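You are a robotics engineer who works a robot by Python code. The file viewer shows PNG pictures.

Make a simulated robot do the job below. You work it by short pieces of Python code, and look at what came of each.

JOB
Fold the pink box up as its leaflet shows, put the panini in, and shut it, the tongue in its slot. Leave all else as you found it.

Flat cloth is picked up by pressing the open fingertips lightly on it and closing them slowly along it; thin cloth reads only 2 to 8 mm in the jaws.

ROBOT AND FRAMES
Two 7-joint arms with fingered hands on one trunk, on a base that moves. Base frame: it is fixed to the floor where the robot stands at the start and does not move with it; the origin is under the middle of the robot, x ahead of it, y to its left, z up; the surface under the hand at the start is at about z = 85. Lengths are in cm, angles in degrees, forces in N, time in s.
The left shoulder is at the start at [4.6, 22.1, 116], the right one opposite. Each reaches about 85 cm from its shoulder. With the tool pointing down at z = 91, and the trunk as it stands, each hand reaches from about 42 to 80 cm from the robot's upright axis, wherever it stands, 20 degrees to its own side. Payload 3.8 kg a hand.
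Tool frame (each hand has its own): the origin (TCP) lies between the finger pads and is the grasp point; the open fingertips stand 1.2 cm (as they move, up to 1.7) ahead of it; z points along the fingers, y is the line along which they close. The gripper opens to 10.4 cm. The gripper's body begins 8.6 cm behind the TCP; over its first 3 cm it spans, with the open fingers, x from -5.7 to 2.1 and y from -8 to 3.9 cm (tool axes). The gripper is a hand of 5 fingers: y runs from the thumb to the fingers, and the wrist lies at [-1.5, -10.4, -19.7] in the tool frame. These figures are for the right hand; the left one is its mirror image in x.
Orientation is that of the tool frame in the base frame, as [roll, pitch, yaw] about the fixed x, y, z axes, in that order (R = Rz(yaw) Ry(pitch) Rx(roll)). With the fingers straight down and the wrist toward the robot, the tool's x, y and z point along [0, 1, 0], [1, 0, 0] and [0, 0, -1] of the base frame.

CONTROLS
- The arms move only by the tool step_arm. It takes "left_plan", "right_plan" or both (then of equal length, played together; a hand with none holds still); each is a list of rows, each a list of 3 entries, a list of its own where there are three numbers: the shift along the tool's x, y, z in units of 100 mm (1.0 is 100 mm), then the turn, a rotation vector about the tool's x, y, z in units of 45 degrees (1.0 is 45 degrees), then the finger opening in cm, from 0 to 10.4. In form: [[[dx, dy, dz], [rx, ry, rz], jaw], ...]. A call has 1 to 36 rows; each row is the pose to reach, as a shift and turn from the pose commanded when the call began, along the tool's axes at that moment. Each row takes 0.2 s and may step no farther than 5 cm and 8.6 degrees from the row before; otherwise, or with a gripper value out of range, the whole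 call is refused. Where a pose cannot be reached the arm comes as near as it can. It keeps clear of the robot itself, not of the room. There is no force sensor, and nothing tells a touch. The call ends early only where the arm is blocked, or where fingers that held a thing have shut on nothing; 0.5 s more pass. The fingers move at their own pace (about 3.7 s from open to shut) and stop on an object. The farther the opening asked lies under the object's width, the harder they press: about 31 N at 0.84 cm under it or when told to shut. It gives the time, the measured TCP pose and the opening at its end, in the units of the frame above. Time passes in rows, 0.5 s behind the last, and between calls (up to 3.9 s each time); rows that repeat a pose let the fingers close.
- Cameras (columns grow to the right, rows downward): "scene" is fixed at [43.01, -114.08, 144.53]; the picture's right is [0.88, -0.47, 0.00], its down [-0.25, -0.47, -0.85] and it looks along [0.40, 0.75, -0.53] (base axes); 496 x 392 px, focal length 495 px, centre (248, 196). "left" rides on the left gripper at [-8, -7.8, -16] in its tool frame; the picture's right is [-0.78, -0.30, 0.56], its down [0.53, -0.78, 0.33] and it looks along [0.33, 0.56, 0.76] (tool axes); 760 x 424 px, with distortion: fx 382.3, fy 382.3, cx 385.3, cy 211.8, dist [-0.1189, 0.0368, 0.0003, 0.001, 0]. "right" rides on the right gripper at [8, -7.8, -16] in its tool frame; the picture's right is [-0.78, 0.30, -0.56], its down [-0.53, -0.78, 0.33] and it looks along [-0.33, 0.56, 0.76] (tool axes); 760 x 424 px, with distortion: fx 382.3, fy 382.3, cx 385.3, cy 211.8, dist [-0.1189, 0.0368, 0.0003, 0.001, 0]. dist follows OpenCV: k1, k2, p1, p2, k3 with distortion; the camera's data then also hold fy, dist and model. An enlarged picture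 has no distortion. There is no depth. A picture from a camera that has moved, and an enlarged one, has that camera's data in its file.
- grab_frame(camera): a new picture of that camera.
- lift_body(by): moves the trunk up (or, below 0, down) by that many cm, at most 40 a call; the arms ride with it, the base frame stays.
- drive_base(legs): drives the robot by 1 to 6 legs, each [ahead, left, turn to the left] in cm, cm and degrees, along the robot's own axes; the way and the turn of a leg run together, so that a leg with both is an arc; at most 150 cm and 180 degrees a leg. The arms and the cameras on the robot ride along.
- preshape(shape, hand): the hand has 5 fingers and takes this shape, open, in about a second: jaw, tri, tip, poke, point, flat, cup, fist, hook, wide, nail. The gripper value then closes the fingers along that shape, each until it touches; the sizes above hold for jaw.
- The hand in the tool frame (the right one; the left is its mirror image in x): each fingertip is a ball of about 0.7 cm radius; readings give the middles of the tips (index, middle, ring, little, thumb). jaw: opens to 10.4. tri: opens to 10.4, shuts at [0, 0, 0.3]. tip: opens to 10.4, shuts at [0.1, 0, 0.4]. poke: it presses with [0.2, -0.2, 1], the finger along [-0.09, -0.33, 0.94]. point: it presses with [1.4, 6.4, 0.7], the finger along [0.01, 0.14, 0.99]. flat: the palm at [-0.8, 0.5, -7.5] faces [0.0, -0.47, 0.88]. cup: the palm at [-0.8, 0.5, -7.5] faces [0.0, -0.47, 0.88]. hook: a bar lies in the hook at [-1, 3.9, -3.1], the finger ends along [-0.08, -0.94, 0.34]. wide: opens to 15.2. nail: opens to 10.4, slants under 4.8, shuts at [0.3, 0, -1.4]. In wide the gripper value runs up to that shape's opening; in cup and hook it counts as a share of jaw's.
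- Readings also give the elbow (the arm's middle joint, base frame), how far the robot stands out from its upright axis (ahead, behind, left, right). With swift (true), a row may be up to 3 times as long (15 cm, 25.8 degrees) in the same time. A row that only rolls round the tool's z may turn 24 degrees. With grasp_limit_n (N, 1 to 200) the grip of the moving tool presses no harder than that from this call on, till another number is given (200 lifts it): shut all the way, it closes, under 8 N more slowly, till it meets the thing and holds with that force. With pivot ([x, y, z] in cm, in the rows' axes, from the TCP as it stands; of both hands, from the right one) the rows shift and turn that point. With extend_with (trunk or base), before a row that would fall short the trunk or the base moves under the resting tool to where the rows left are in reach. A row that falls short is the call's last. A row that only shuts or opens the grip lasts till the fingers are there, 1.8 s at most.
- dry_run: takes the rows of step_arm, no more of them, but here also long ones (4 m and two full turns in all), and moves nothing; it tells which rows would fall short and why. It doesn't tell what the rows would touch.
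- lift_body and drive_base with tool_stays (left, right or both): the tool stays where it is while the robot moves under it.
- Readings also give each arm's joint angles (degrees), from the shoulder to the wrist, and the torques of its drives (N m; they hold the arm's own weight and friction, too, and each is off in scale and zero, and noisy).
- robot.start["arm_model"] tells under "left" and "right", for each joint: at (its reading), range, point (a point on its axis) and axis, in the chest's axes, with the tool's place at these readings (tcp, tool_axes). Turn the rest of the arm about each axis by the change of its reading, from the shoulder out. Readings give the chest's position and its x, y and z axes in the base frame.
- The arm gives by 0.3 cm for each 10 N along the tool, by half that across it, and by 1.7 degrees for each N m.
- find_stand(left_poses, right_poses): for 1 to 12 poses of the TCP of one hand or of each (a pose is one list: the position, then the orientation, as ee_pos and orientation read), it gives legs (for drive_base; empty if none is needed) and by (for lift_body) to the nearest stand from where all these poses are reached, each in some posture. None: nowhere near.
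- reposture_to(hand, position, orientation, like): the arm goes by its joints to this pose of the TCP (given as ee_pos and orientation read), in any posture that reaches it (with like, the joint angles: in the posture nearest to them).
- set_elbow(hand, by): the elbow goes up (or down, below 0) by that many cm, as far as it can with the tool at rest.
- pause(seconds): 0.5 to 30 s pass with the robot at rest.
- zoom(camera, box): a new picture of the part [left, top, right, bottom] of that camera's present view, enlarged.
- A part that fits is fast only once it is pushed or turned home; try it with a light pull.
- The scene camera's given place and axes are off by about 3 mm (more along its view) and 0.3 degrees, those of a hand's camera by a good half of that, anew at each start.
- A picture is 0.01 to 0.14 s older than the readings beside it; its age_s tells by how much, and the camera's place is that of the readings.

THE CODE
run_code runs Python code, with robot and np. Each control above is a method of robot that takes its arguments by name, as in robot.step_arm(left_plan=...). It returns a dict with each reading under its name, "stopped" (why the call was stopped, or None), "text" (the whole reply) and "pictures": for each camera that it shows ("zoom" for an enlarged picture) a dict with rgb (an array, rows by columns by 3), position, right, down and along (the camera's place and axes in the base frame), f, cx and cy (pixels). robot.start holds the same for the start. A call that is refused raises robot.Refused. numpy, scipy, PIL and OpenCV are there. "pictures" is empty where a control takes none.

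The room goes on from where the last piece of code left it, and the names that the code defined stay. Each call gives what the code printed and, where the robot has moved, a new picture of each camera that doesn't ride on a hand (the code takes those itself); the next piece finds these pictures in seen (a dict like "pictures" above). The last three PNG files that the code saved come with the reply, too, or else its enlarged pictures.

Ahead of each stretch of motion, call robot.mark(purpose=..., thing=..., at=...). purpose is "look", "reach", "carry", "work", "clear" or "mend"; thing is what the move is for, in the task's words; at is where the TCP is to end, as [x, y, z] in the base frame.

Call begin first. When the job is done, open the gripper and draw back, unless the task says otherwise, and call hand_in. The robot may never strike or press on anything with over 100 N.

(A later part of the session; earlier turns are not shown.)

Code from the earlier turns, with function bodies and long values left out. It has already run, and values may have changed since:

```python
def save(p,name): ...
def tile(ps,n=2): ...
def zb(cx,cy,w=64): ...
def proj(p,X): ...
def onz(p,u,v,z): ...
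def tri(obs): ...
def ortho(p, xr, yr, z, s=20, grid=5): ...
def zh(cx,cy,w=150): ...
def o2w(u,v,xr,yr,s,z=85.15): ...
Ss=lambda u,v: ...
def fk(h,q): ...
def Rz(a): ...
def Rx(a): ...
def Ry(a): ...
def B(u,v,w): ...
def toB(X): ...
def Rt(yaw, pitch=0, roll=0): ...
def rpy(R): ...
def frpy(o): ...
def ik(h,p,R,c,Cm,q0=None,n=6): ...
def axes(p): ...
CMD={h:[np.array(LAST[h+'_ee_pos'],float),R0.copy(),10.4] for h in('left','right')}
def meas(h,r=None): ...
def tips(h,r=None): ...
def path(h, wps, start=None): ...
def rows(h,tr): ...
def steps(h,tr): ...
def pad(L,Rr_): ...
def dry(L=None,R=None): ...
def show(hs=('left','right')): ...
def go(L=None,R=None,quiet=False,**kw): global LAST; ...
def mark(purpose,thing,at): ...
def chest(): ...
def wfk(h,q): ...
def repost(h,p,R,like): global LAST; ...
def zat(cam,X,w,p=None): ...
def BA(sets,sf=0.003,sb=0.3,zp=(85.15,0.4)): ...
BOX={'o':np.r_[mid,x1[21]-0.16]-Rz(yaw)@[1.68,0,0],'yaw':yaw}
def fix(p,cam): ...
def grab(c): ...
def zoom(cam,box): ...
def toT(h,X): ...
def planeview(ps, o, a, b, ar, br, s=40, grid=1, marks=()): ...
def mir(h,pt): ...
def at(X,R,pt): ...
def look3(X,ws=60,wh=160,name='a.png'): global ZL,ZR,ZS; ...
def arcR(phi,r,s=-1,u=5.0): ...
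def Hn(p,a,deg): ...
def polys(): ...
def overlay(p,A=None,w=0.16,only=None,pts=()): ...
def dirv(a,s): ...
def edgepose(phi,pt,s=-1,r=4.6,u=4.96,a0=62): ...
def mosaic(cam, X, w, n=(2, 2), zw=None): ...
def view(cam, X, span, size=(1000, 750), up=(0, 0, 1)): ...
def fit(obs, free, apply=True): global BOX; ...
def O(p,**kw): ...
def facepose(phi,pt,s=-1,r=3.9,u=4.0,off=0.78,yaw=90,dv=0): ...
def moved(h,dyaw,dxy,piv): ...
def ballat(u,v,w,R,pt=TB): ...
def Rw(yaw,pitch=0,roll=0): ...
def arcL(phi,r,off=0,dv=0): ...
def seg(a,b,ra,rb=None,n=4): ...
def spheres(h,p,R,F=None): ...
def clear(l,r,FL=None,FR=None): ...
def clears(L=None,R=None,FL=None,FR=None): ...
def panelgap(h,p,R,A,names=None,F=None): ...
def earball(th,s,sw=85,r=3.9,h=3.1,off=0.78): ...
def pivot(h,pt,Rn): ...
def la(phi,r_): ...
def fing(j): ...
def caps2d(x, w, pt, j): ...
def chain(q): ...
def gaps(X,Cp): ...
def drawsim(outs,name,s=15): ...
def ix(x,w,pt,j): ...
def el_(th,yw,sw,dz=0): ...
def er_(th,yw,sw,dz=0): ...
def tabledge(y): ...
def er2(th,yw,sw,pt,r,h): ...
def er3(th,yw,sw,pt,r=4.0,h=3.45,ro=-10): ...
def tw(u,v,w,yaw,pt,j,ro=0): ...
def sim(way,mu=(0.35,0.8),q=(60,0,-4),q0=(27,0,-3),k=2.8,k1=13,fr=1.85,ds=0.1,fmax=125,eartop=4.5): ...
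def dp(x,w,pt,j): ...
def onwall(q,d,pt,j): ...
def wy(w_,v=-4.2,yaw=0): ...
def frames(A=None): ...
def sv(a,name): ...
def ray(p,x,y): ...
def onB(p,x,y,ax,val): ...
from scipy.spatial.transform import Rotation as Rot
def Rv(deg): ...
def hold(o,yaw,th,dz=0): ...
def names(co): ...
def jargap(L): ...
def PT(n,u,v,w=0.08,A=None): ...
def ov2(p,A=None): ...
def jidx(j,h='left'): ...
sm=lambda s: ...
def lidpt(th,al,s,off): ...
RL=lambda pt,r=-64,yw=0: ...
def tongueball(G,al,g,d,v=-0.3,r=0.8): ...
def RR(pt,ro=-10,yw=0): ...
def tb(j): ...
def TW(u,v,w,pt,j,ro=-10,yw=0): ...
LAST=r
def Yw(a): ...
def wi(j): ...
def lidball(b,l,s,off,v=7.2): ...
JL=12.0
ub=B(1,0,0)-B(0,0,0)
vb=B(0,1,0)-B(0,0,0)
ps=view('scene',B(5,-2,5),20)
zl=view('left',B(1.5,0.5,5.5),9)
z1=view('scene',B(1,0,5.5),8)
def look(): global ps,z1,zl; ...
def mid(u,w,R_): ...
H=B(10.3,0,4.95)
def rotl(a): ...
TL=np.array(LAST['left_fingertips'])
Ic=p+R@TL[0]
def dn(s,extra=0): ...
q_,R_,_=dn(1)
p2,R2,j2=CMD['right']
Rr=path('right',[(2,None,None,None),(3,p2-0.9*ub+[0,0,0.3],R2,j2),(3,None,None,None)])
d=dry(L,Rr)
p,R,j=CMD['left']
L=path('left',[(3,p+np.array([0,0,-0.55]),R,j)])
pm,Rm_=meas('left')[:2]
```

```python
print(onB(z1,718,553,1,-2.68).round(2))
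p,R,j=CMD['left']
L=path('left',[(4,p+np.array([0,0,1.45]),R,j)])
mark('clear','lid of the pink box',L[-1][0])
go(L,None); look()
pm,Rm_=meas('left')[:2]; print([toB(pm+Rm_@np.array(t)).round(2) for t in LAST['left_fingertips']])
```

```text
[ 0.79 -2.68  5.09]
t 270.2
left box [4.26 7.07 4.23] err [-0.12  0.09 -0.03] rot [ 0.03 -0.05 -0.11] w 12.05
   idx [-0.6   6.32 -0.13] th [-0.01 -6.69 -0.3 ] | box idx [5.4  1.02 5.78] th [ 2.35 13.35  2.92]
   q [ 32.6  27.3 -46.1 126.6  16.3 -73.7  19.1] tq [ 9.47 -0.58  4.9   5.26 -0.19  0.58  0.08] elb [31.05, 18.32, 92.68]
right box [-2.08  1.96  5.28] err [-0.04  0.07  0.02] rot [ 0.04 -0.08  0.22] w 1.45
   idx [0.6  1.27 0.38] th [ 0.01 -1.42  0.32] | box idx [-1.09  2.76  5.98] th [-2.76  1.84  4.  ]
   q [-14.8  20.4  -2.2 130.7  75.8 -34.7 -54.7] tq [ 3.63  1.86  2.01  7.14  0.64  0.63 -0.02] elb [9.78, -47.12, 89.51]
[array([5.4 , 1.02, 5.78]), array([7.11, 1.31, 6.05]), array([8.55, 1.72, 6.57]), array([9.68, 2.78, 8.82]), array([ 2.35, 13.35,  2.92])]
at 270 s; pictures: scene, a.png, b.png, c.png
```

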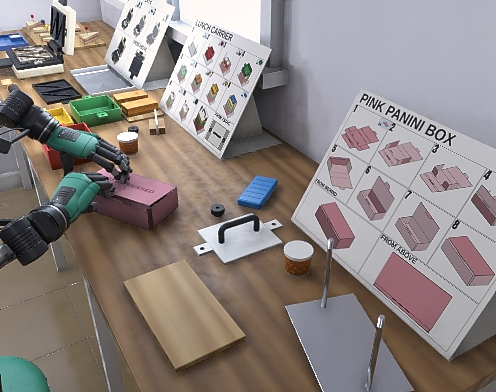

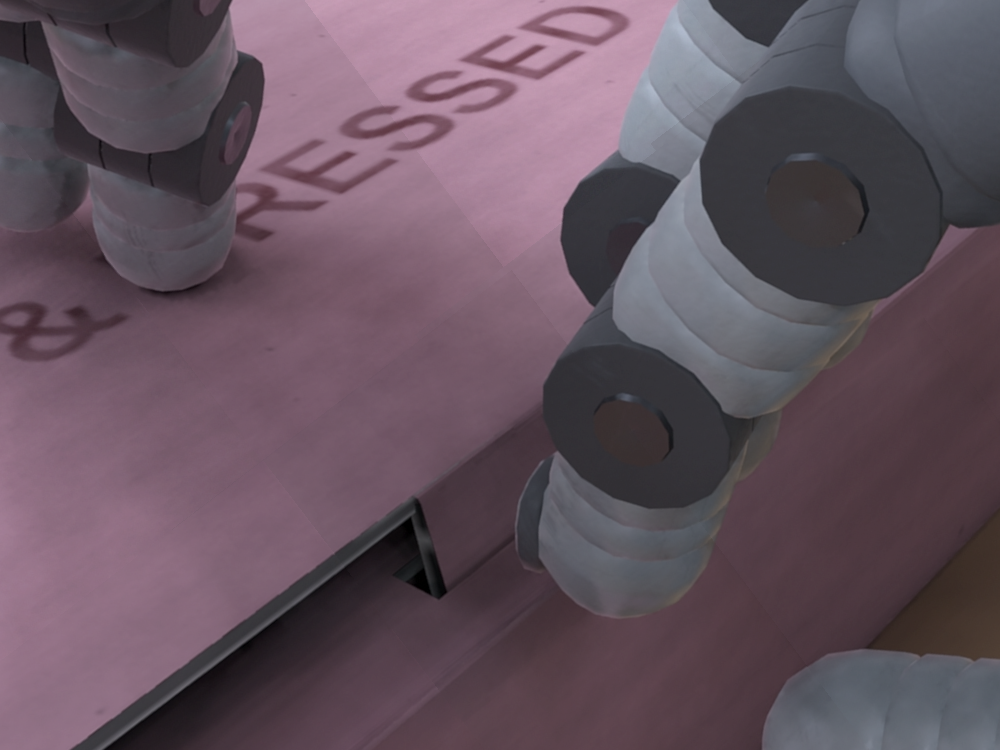

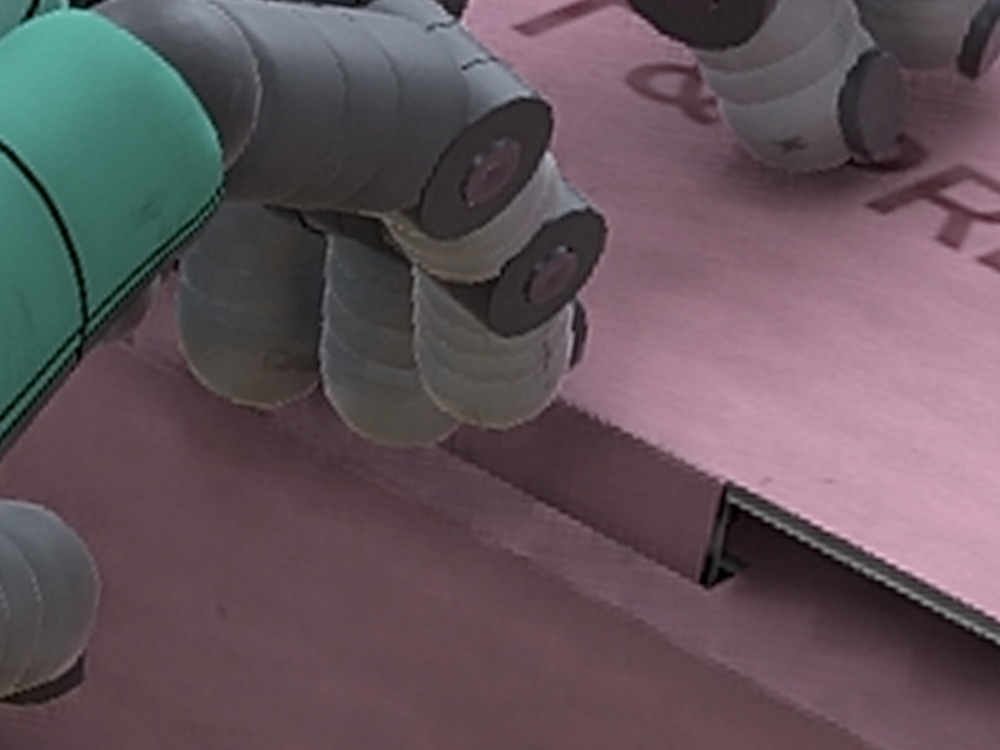

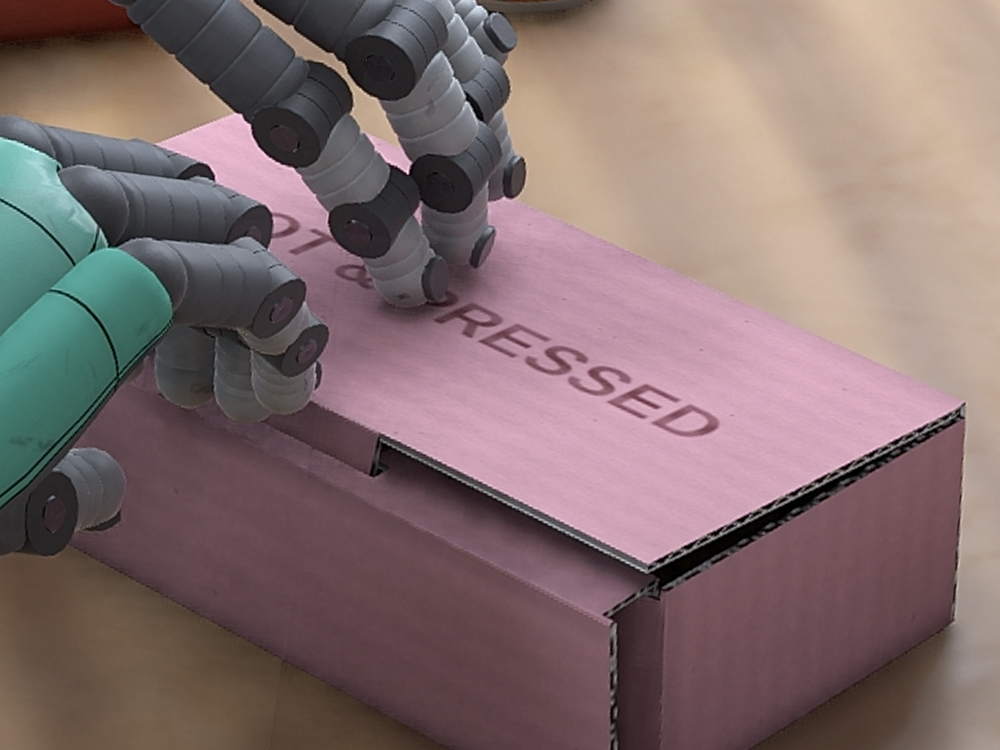

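```python
print(onB(z1,727,494,1,-2.68).round(2))
p,R,j=CMD['left']
L=path('left',[(2,p+np.array([0,0,0.4]),R,j)])
mark('clear','lid of the pink box',L[-1][0])
go(L,None); look()
zr=view('right',B(4,4,5.5),12); sv(zr,'a.png')
pm,Rm_=meas('left')[:2]; print([toB(pm+Rm_@np.array(t)).round(2) for t in LAST['left_fingertips']])
```

```text
[ 0.89 -2.68  5.59]
t 271.3
left box [4.33 6.91 4.66] err [-0.04 -0.07 -0.  ] rot [ 0.01 -0.17 -0.03] w 11.92
   idx [-0.59  6.69 -0.15] th [-0.01 -6.69 -0.3 ] | box idx [5.57 0.52 6.32] th [ 2.44 13.2   3.35]
   q [ 33.   27.1 -45.9 126.8  16.8 -74.4  19. ] tq [ 9.28 -0.67  5.05  4.96 -0.34  0.74  0.06] elb [30.81, 18.44, 92.69]
right box [-2.08  1.95  5.26] err [-0.04  0.05 -0.  ] rot [ 0.14 -0.16  0.29] w 1.45
   idx [0.6  1.27 0.38] th [ 0.01 -1.42  0.32] | box idx [-1.08  2.74  5.96] th [-2.76  1.82  3.98]
   q [-14.8  20.4  -2.2 130.7  75.8 -34.7 -54.7] tq [ 3.79  2.01  1.97  7.15  0.65  0.63 -0.02] elb [9.78, -47.12, 89.51]
[array([5.57, 0.52, 6.32]), array([7.15, 1.01, 6.51]), array([8.62, 1.55, 6.99]), array([9.75, 2.61, 9.24]), array([ 2.44, 13.2 ,  3.35])]
at 271 s; pictures: scene, b.png, c.png, a.png
```

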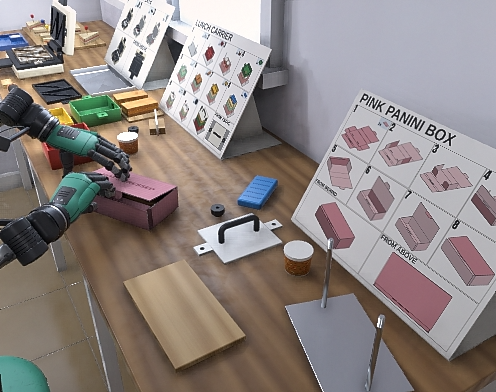

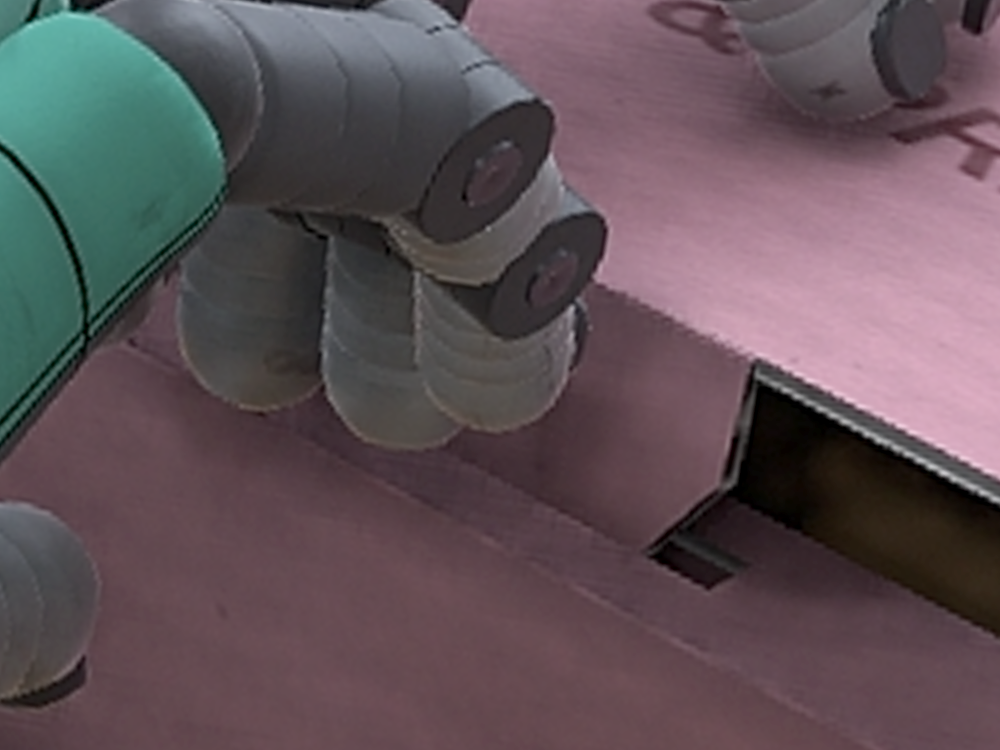

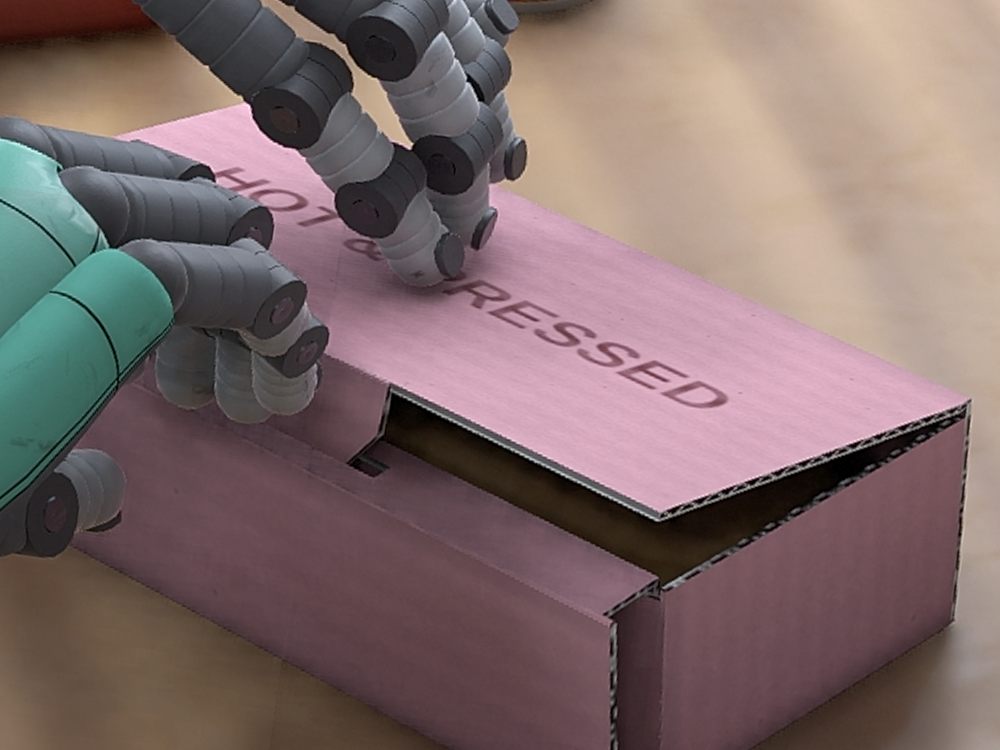

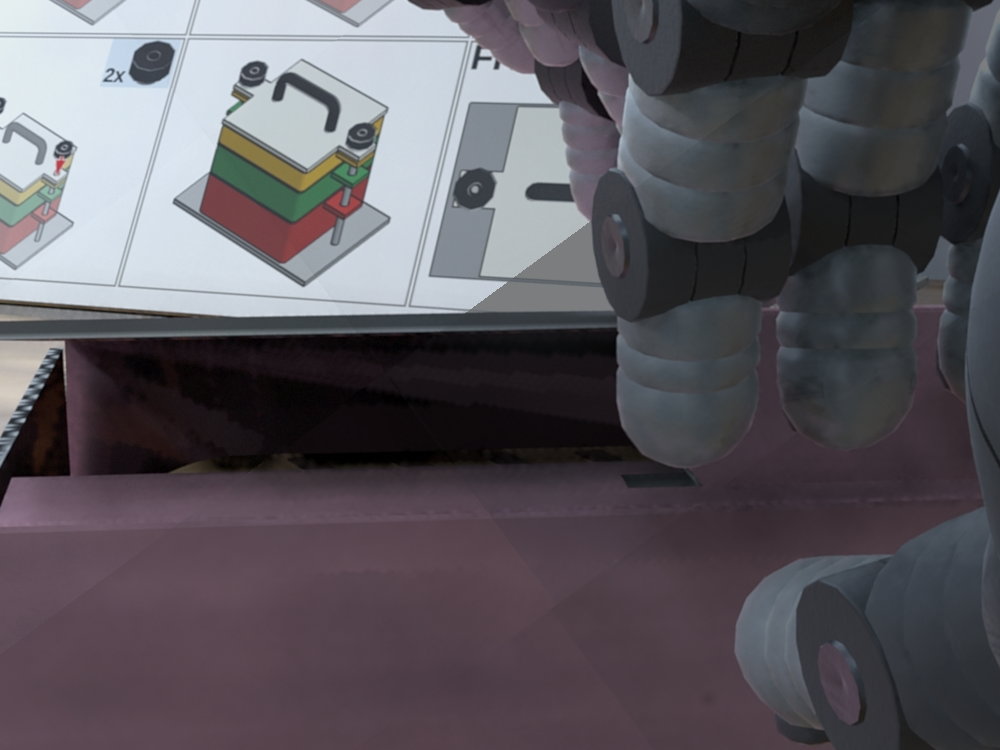

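```python
pm,Rm_=meas('right')[:2]; MT=np.array(LAST['right_fingertips'][1]); mb=toB(pm+Rm_@MT); print(mb)
p2,R2,j2=CMD['right']; Xc=p2+R2@MT
def mid(u,v,w,R_): return Xc+(u-mb[0])*ub+(v-mb[1])*vb+np.array([0,0,w-mb[2]])-R_@MT,R_,j2
Rq=Yw(-4)@Rv(-12)@R2
pm,Rm_=meas('left')[:2]; TL=np.array(LAST['left_fingertips']); p,R,j=CMD['left']; Ic=p+R@TL[0]
def lf(du,dv,dw,a): R_=Rv(a)@R; return Ic+du*ub+dv*vb+np.array([0,0,dw])-R_@TL[0],R_,j
L=path('left',[(3,*lf(0,0,-0.58,-4)),(3,*lf(0,0,-0.58,-7)),(4,*lf(1.5,3.0,1.5,-12)),(3,None,None,None)])
Rr=path('right',[(3,*mid(-0.6,0.3,6.5,Rv(-5)@R2)),(3,*mid(1.3,-0.6,6.25,Rq)),(5,*mid(1.3,-0.6,4.55,Rq)),(2,None,None,None)])
d=dry(L,Rr); clears(L,Rr,fing(4.4)[0],fing(1.4)[0]) if False else clears(L,Rr)
q_,R_,_=mid(1.3,-0.6,5.7,Rq); print([toB(q_+R_@np.array(t)).round(2) for t in LAST['right_fingertips']])
```

```text
[-0.68  1.08  6.04]
left 13 rows, max step [1.2 1.3]
right 13 rows, max step [0.8 2.7]
every row is in reach
left fingertips at the last pose, as now bent (base frame): [[62.3, -17.0, 93.2], [63.4, -15.7, 92.9], [64.4, -14.4, 93.2], [65.0, -12.6, 95.1], [52.2, -8.5, 90.9]]
right fingertips at the last pose, as now bent (base frame): [[58.9, -22.5, 89.9], [60.0, -23.7, 89.9], [61.0, -25.0, 90.1], [61.4, -26.6, 91.2], [57.6, -24.3, 88.3]]
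hand-hand (1.9, 'index', 'index', 5)
[array([1.04, 1.04, 5.71]), array([ 1.34, -0.64,  5.71]), array([ 1.41, -2.24,  5.96]), array([ 0.91, -3.87,  7.09]), array([-1.07,  0.26,  4.12])]
at 271 s; pictures: scene
```

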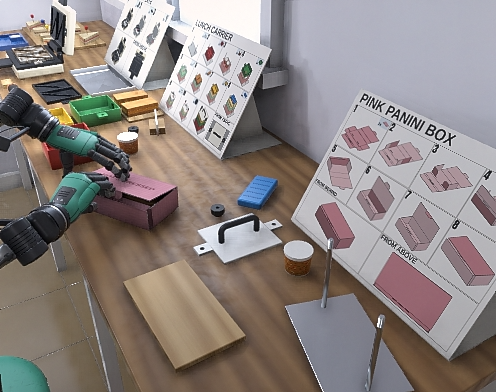

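```python
Rr=path('right',[(3,*mid(-0.6,0.3,6.75,Rv(-5)@R2)),(3,*mid(1.35,-0.6,6.5,Rq)),(5,*mid(1.35,-0.6,4.6,Rq)),(2,None,None,None)])
mark('work','tongue, pressed home in its slot',Rr[-1][0])
go(L,Rr); look()
pm,Rm_=meas('right')[:2]; print([toB(pm+Rm_@np.array(t)).round(2) for t in LAST['right_fingertips']])
```

```text
t 275.2
left box [ 5.55 10.06  6.34] err [-0.01  0.08 -0.12] rot [ 0.14  0.35 -0.12] w 12.19
   idx [-0.59  6.69 -0.15] th [-0.01 -6.69 -0.3 ] | box idx [7.12 3.66 7.69] th [ 3.41 16.34  5.46]
   q [ 32.2  31.2 -35.6 127.5  35.2 -76.2  18.1] tq [ 9.56  1.12  5.13  4.9  -0.22  0.84  0.05] elb [30.31, 20.86, 93.65]
right box [-0.09  0.24  4.99] err [-0.   -0.08  0.86] rot [-1.17 -0.53 -0.5 ] w 1.34
   idx [0.6  1.27 0.38] th [ 0.01 -1.42  0.32] | box idx [1.07 0.96 5.49] th [-1.    0.16  3.86]
   q [ -5.9  18.8  -4.4 130.7  51.8 -45.3 -30.1] tq [-1.21  3.97 -0.64 -0.47 -0.55 -2.44  0.07] elb [13.91, -46.63, 88.28]
[array([1.07, 0.96, 5.49]), array([ 1.55, -0.71,  5.58]), array([ 1.45, -2.32,  5.77]), array([ 0.92, -3.93,  6.91]), array([-1.  ,  0.16,  3.86])]
at 275 s; pictures: scene, a.png, b.png, c.png
```

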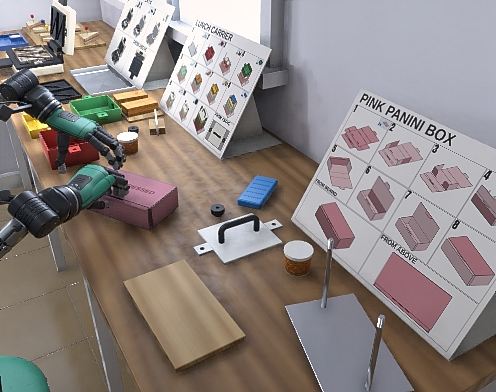

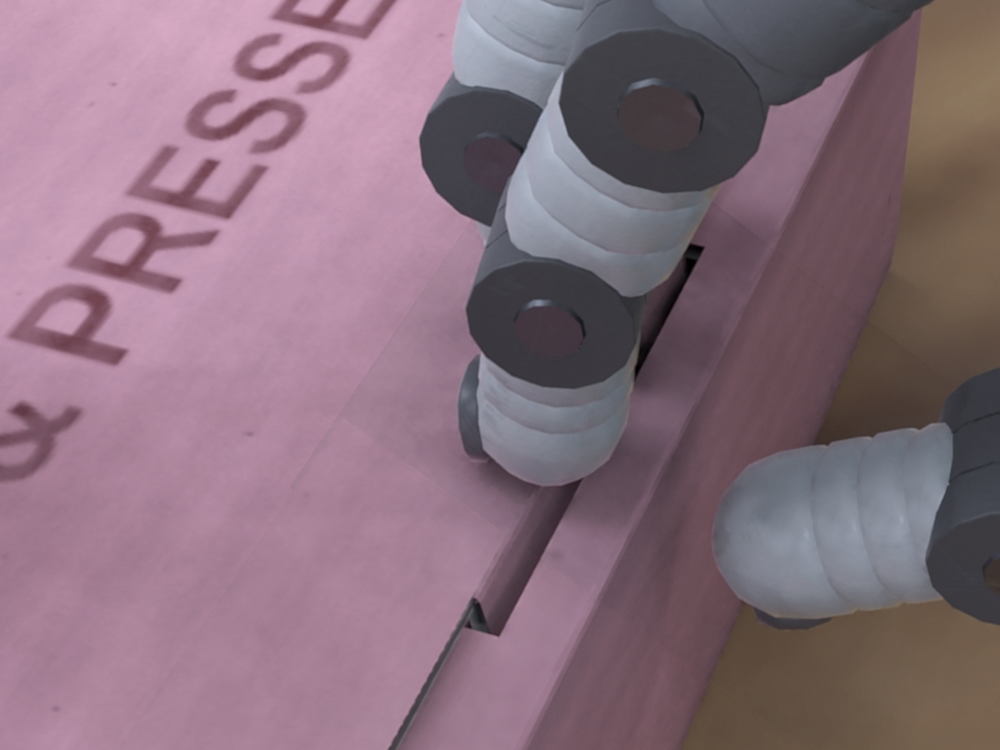

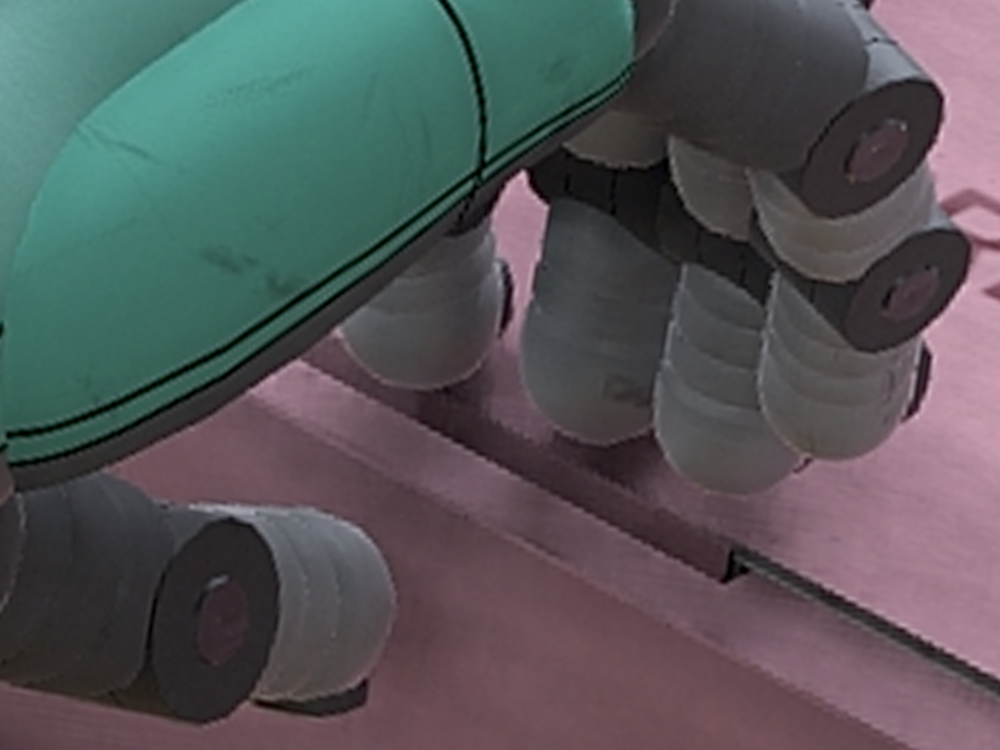

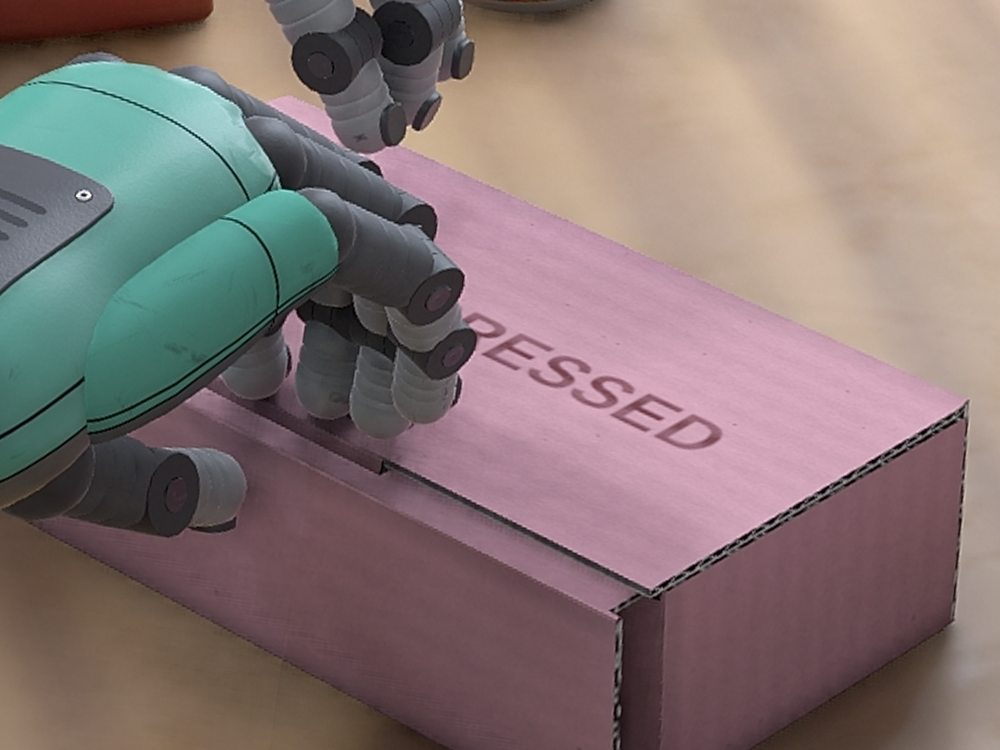

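```python
p,R,j=CMD['right']
Rr=path('right',[(4,p+np.array([0,0,1.8]),R,j)])
mark('clear','lid of the pink box',Rr[-1][0])
go(None,Rr); look()
pm,Rm_=meas('right')[:2]; print([toB(pm+Rm_@np.array(t)).round(2) for t in LAST['right_fingertips']])
```

```text
t 277.2
left box [5.54 9.92 6.34] err [-0.01 -0.06 -0.12] rot [ 0.14  0.35 -0.12] w 12.19
   idx [-0.59  6.69 -0.15] th [-0.01 -6.69 -0.3 ] | box idx [7.11 3.52 7.69] th [ 3.4  16.2   5.46]
   q [ 32.3  31.1 -35.6 127.6  35.2 -76.3  18.1] tq [ 9.62  1.35  5.18  4.97 -0.21  0.84  0.03] elb [30.24, 20.91, 93.31]
right box [0.   0.3  5.96] err [ 0.09 -0.02  0.03] rot [-0.07  0.02 -0.07] w 1.37
   idx [0.6  1.27 0.38] th [ 0.01 -1.42  0.32] | box idx [1.17 1.02 6.44] th [-0.93  0.23  4.85]
   q [ -4.3  17.6  -4.  131.8  50.  -49.1 -27.4] tq [ 5.62  0.92  1.29  6.09  0.43  0.86 -0.01] elb [14.52, -45.96, 88.24]
[array([1.17, 1.02, 6.44]), array([ 1.55, -0.64,  6.49]), array([ 1.55, -2.27,  6.69]), array([ 1.05, -3.89,  7.82]), array([-0.93,  0.23,  4.85])]
at 278 s; pictures: scene, a.png, b.png, c.png
```

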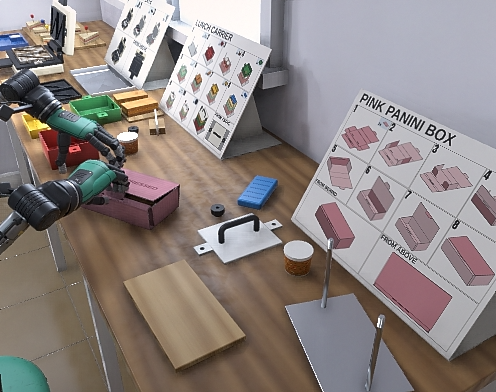

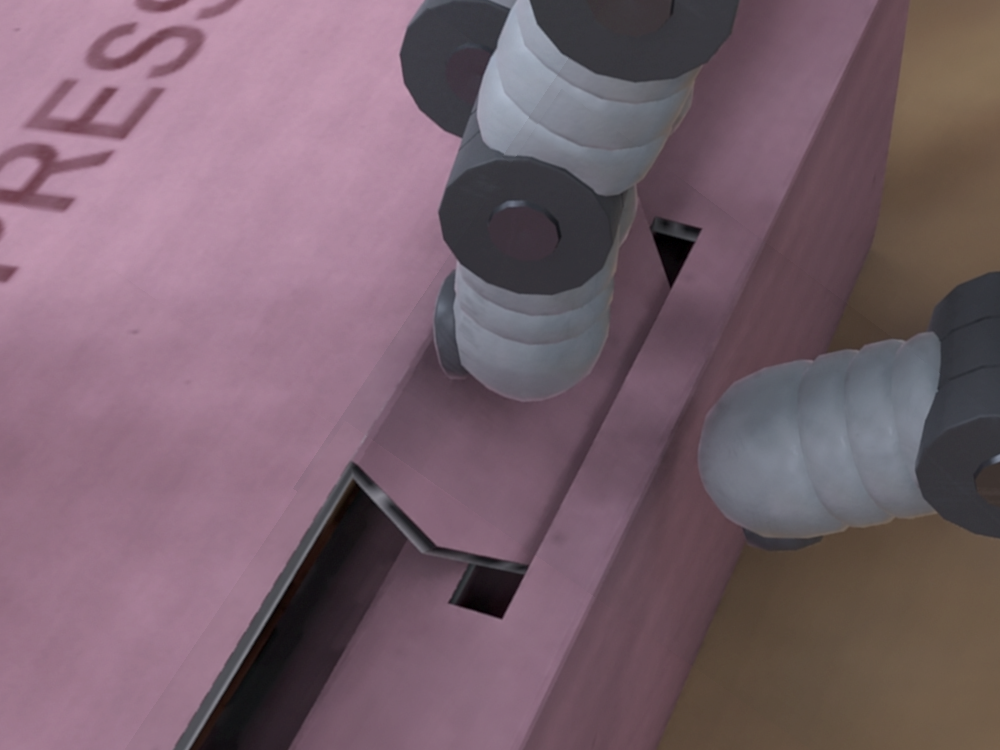

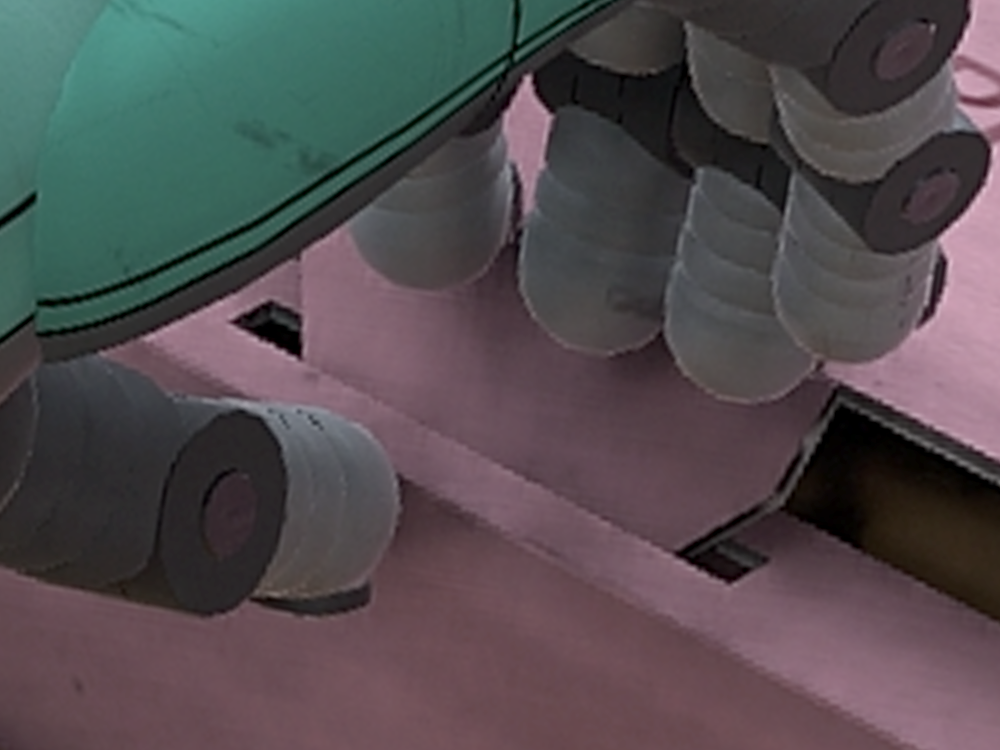

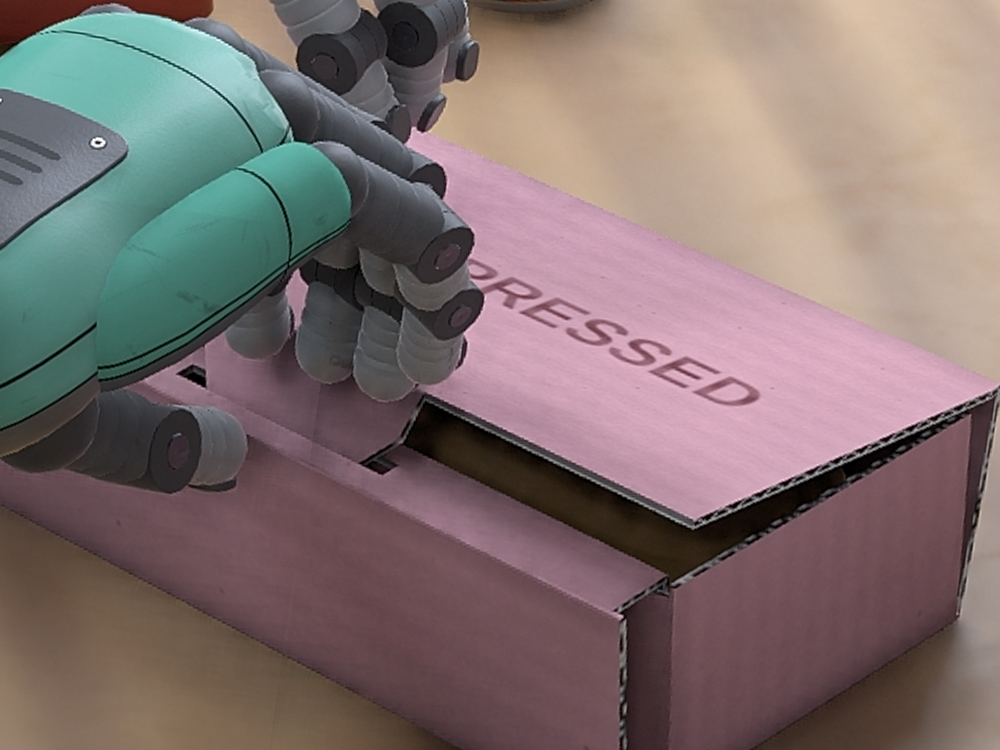

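```python
for nm,p_,xy,v in [('hingeL',zl,(353,470),2.68),('shoulderL',zl,(426,548),2.68),('slot LB',zl,(449,602),2.87),('slot LF',zl,(502,618),2.87),('hingeR',z1,(839,396),-2.68),('shoulderR',z1,(779,500),-2.68),('slot RB',z1,(770,558),-2.87),('slot RF',z1,(730,582),-2.87),('lid RB',ps,(998,391),-9.65),('sr back',ps,(969,415),-9.6),('sr front',ps,(671,585),-9.6)]:
    print(nm,onB(p_,*xy,1,v).round(2))
BOX['o']=BOX['o']+0.1*ub
def lb(b,ph,s,v,off=0.76):
    b_,p_=np.radians([b,ph]); return B(10.32+4.85*np.cos(b_)-s*np.cos(p_)+off*np.sin(p_),v,0.06+4.85*np.sin(b_)+s*np.sin(p_)+off*np.cos(p_))
WI=np.array([-0.6,6.72,-0.17]); Ro=Rt(-84,-2,2)
wl=[(4,lb(78,8,1.6,0.3)+[0,0,0.6]-Ro@WI,Ro,JL),(2,lb(78,8,1.6,0)-Ro@WI,Ro,JL),(2,lb(75,16,1.7,0)-Ro@WI,Ro,JL),(2,lb(68,18,1.72,0)-Ro@WI,Ro,JL),(2,lb(64,18,1.72,0)-Ro@WI,Ro,JL)]
L=path('left',wl)
pm,Rm_=meas('right')[:2]; MT=np.array(LAST['right_fingertips'][1]); mb=toB(pm+Rm_@MT); print(mb)
p2,R2,j2=CMD['right']; Xc=p2+R2@MT
Rr=path('right',[(5,None,None,None),(2,*mid(-0.7,-0.6,6.4,R2)),(2,*mid(-0.6,-0.6,6.1,R2)),(3,*mid(0.55,-0.6,5.15,R2))])
d=dry(L,Rr); clears(L,Rr)
q_=L[-1][0]; print([toB(q_+Ro@np.array(t)).round(2) for t in LAST['left_fingertips']])
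q_=lb(3,44,2.05,0)-Ro@WI; print([toB(q_+Ro@np.array(t)).round(2) for t in LAST['left_fingertips']], q_+Ro@np.array([0,-7.5,-6]), ik('left',q_,Ro,*chest(),LAST['left_joint angles']))
```

```text
hingeL [1.99 2.68 6.07]
shoulderL [1.35 2.68 5.38]
slot LB [1.08 2.87 5.01]
slot LF [0.6  2.87 4.99]
hingeR [ 2.14 -2.68  5.97]
shoulderR [ 1.47 -2.68  5.29]
slot RB [ 1.19 -2.87  4.96]
slot RF [ 0.74 -2.87  4.93]
lid RB [11.33 -9.65  5.  ]
sr back [10.49 -9.6   4.79]
sr front [ 1.61 -9.6   4.91]
[ 1.45 -0.64  6.49]
left 12 rows, max step [1.5 4.5]
right 12 rows, max step [1.1 0. ]
every row is in reach
left fingertips at the last pose, as now bent (base frame): [[67.7, -17.7, 91.0], [69.0, -16.6, 90.9], [70.3, -15.6, 91.3], [71.4, -14.4, 93.5], [59.5, -7.0, 91.6]]
right fingertips at the last pose, as now bent (base frame): [[58.2, -22.9, 90.4], [59.3, -24.2, 90.4], [60.3, -25.4, 90.7], [60.7, -27.1, 91.7], [56.8, -24.8, 88.8]]
hand-hand (5.2, 'index', 'index', 0)
[array([11.05,  0.03,  5.65]), array([12.71,  0.24,  5.66]), array([14.31,  0.34,  5.97]), array([15.94,  0.57,  8.15]), array([10.21, 13.38,  6.29])]
[array([14.22,  0.03,  2.27]), array([15.88,  0.24,  2.28]), array([17.48,  0.34,  2.58]), array([19.11,  0.57,  4.76]), array([13.38, 13.38,  2.9 ])] [61.7  -4.95 93.93] (np.float64(0.0009532614179394961), array([ 47.62,  23.81, -38.85,  97.73,  47.34, -78.75,  -7.46]))
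at 278 s; pictures: scene
```

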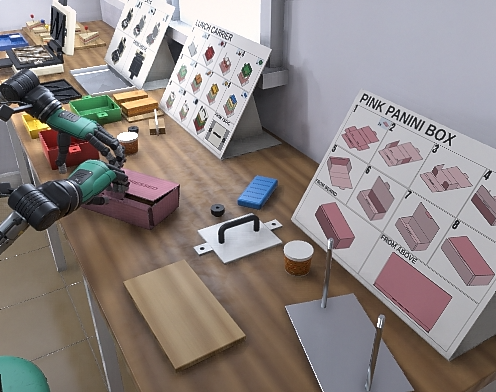

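```python
wl=[(4,lb(79,6.5,1.6,0.3)+[0,0,0.6]-Ro@WI,Ro,JL),(2,lb(79,7,1.6,0)-Ro@WI,Ro,JL),(2,lb(75,16,1.7,0)-Ro@WI,Ro,JL),(3,lb(67,18,1.72,0)-Ro@WI,Ro,JL)]
L=path('left',wl)
Rr=path('right',[(6,None,None,None),(3,*mid(-0.7,-0.6,6.4,R2)),(2,*mid(-0.6,-0.6,6.2,R2))])
mark('mend','lid of the pink box, which springs open; its crease',L[-1][0])
go(L,Rr); look(); ps=view('scene',B(7,-2,5),24); sv(ps,'c.png')
pm,Rm_=meas('left')[:2]; print([toB(pm+Rm_@np.array(t)).round(2) for t in LAST['left_fingertips']])
```

```text
t 280.1
left box [10.73  6.82  5.94] err [0.03 0.07 0.08] rot [-0.3  -0.2  -0.07] w 12.2
   idx [-0.59  6.69 -0.15] th [-0.01 -6.69 -0.3 ] | box idx [10.86  0.1   5.87] th [10.   13.45  6.44]
   q [ 49.6  24.3 -40.4 105.   47.7 -83.4  -0.4] tq [12.18  0.61  5.36  3.81  0.14  0.5   0.  ] elb [37.7, 17.36, 97.02]
right box [-2.1   0.36  5.5 ] err [ 0.13  0.   -0.15] rot [-0.07  0.16 -0.09] w 1.36
   idx [0.6  1.27 0.38] th [ 0.01 -1.42  0.32] | box idx [-0.94  1.09  5.98] th [-3.04  0.3   4.39]
   q [ -8.8  19.3  -1.6 134.5  52.8 -47.9 -28.9] tq [5.   2.08 2.1  6.74 0.43 0.87 0.03] elb [12.53, -46.76, 88.9]
[array([10.86,  0.1 ,  5.87]), array([12.51,  0.31,  5.88]), array([14.11,  0.41,  6.17]), array([15.75,  0.66,  8.35]), array([10.  , 13.45,  6.44])]
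at 280 s; pictures: scene, a.png, b.png, c.png
```

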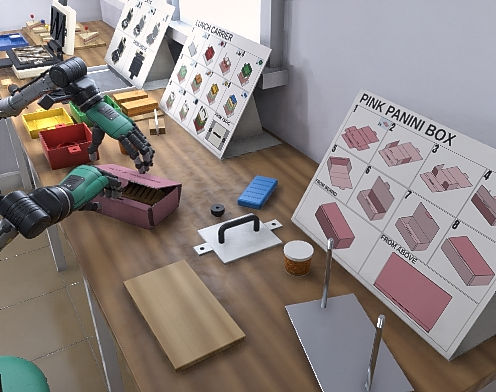

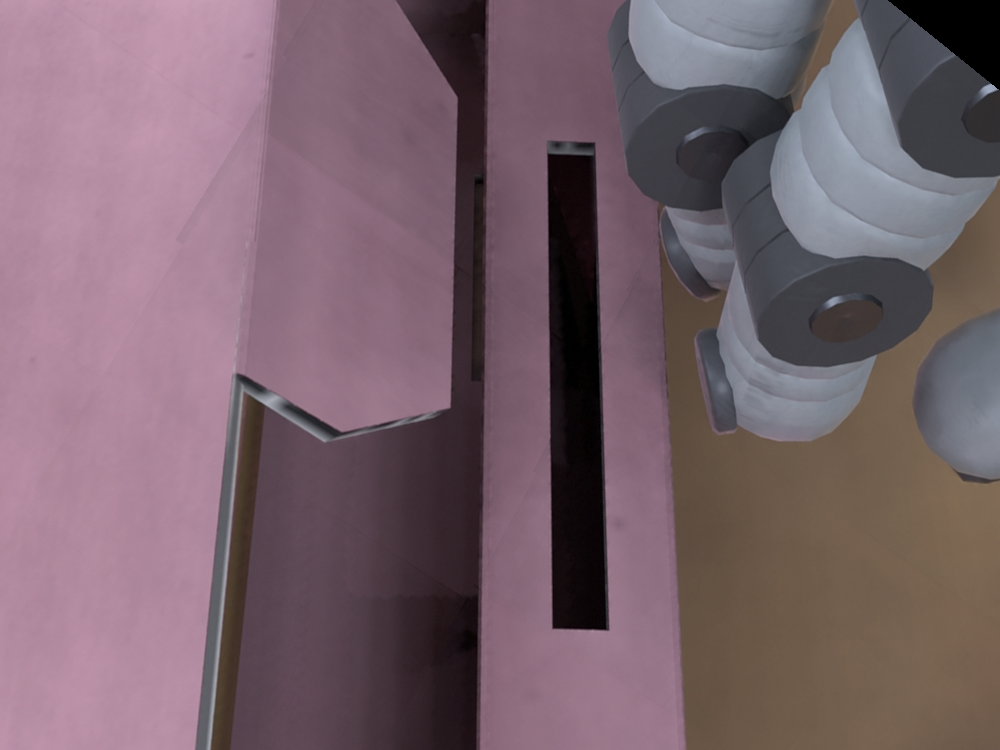

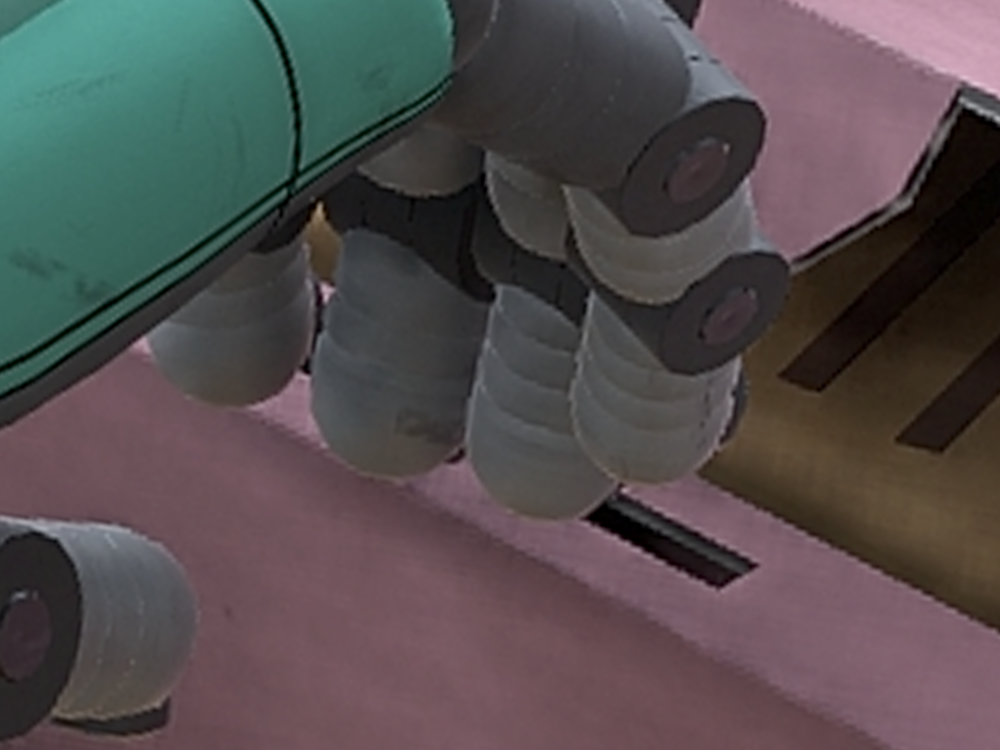

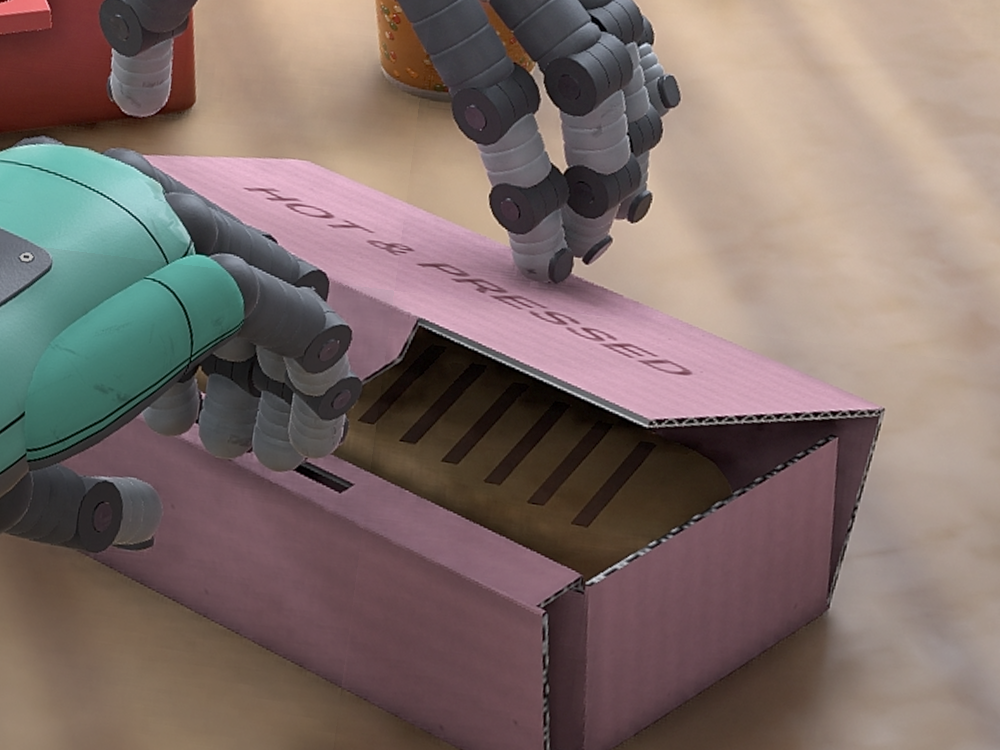

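```python
for nm,p_,xy,v in [('hingeL',zl,(240,382),2.68),('tipL',zl,(445,413),1.79),('hingeR',z1,(962,97),-2.68),('tipR',z1,(786,272),-1.79),('lid RB',ps,(882,413),-9.65),('lid RF',ps,(649,423),-9.65)]:
    print(nm,onB(p_,*xy,1,v).round(2))
Rr=path('right',[(2,*mid(0.45,-0.6,5.95,R2)),(2,*mid(0.6,-0.6,5.05,R2)),(8,None,None,None)])
wl=[(3,None,None,None)]+[(n,lb(b_,ph,1.72+(ph-18)*0.012,0)-Ro@WI,Ro,JL) for n,b_,ph in [(2,58,20),(2,46,25),(2,33,31),(2,22,36),(1,19,37.5)]]
L=path('left',wl)
d=dry(L,Rr); assert 'short' not in d['text']
mark('mend','crease of the lid, folded past square',L[-1][0])
go(L,Rr)
ps=view('scene',B(8,-2,4),24); zl=view('left',B(8,3,4),20); sv(ps,'c.png'); sv(zl,'a.png')
pm,Rm_=meas('left')[:2]; print([toB(pm+Rm_@np.array(t)).round(2) for t in LAST['left_fingertips']])
```

```text
hingeL [3.42 2.68 8.23]
tipL [1.94 1.79 6.66]
hingeR [ 3.48 -2.68  8.16]
tipR [ 2.43 -1.79  6.62]
lid RB [12.08 -9.65  4.77]
lid RF [ 3.52 -9.65  8.21]
left 12 rows, max step [0.5 0. ]
right 12 rows, max step [0.6 0. ]
every row is in reach
left fingertips at the last pose, as now bent (base frame): [[70.0, -16.1, 88.7], [71.3, -15.0, 88.7], [72.5, -14.1, 89.1], [73.6, -12.9, 91.2], [61.8, -5.5, 89.3]]
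right fingertips at the last pose, as now bent (base frame): [[58.2, -22.9, 90.3], [59.4, -24.1, 90.3], [60.3, -25.4, 90.6], [60.8, -27.0, 91.6], [56.9, -24.7, 88.7]]
t 283.0
left box [13.75  6.84  3.5 ] err [ 0.04  0.09 -0.02] rot [-0.39 -0.11 -0.27] w 12.14
   idx [-0.59  6.69 -0.15] th [-0.01 -6.69 -0.3 ] | box idx [13.9   0.12  3.44] th [13.   13.48  3.99]
   q [ 49.   24.9 -39.8  99.2  48.6 -79.1  -5.5] tq [11.3   0.99  4.8   4.12  0.41  0.07  0.02] elb [37.29, 17.61, 96.96]
right box [-1.02  0.34  4.92] err [ 0.02 -0.02  0.42] rot [-0.47  0.   -0.21] w 1.42
   idx [0.7  1.31 0.45] th [ 0.01 -1.42  0.32] | box idx [0.21 1.18 5.38] th [-1.95  0.28  3.8 ]
   q [ -7.2  18.7  -3.5 131.7  52.2 -46.1 -30. ] tq [ 2.41  2.57  1.22  3.94 -0.14 -0.3  -0.05] elb [13.34, -46.47, 88.47]
[array([13.9 ,  0.12,  3.44]), array([15.56,  0.34,  3.45]), array([17.16,  0.45,  3.75]), array([18.79,  0.71,  5.93]), array([13.  , 13.48,  3.99])]
at 283 s; pictures: scene, c.png, a.png
```

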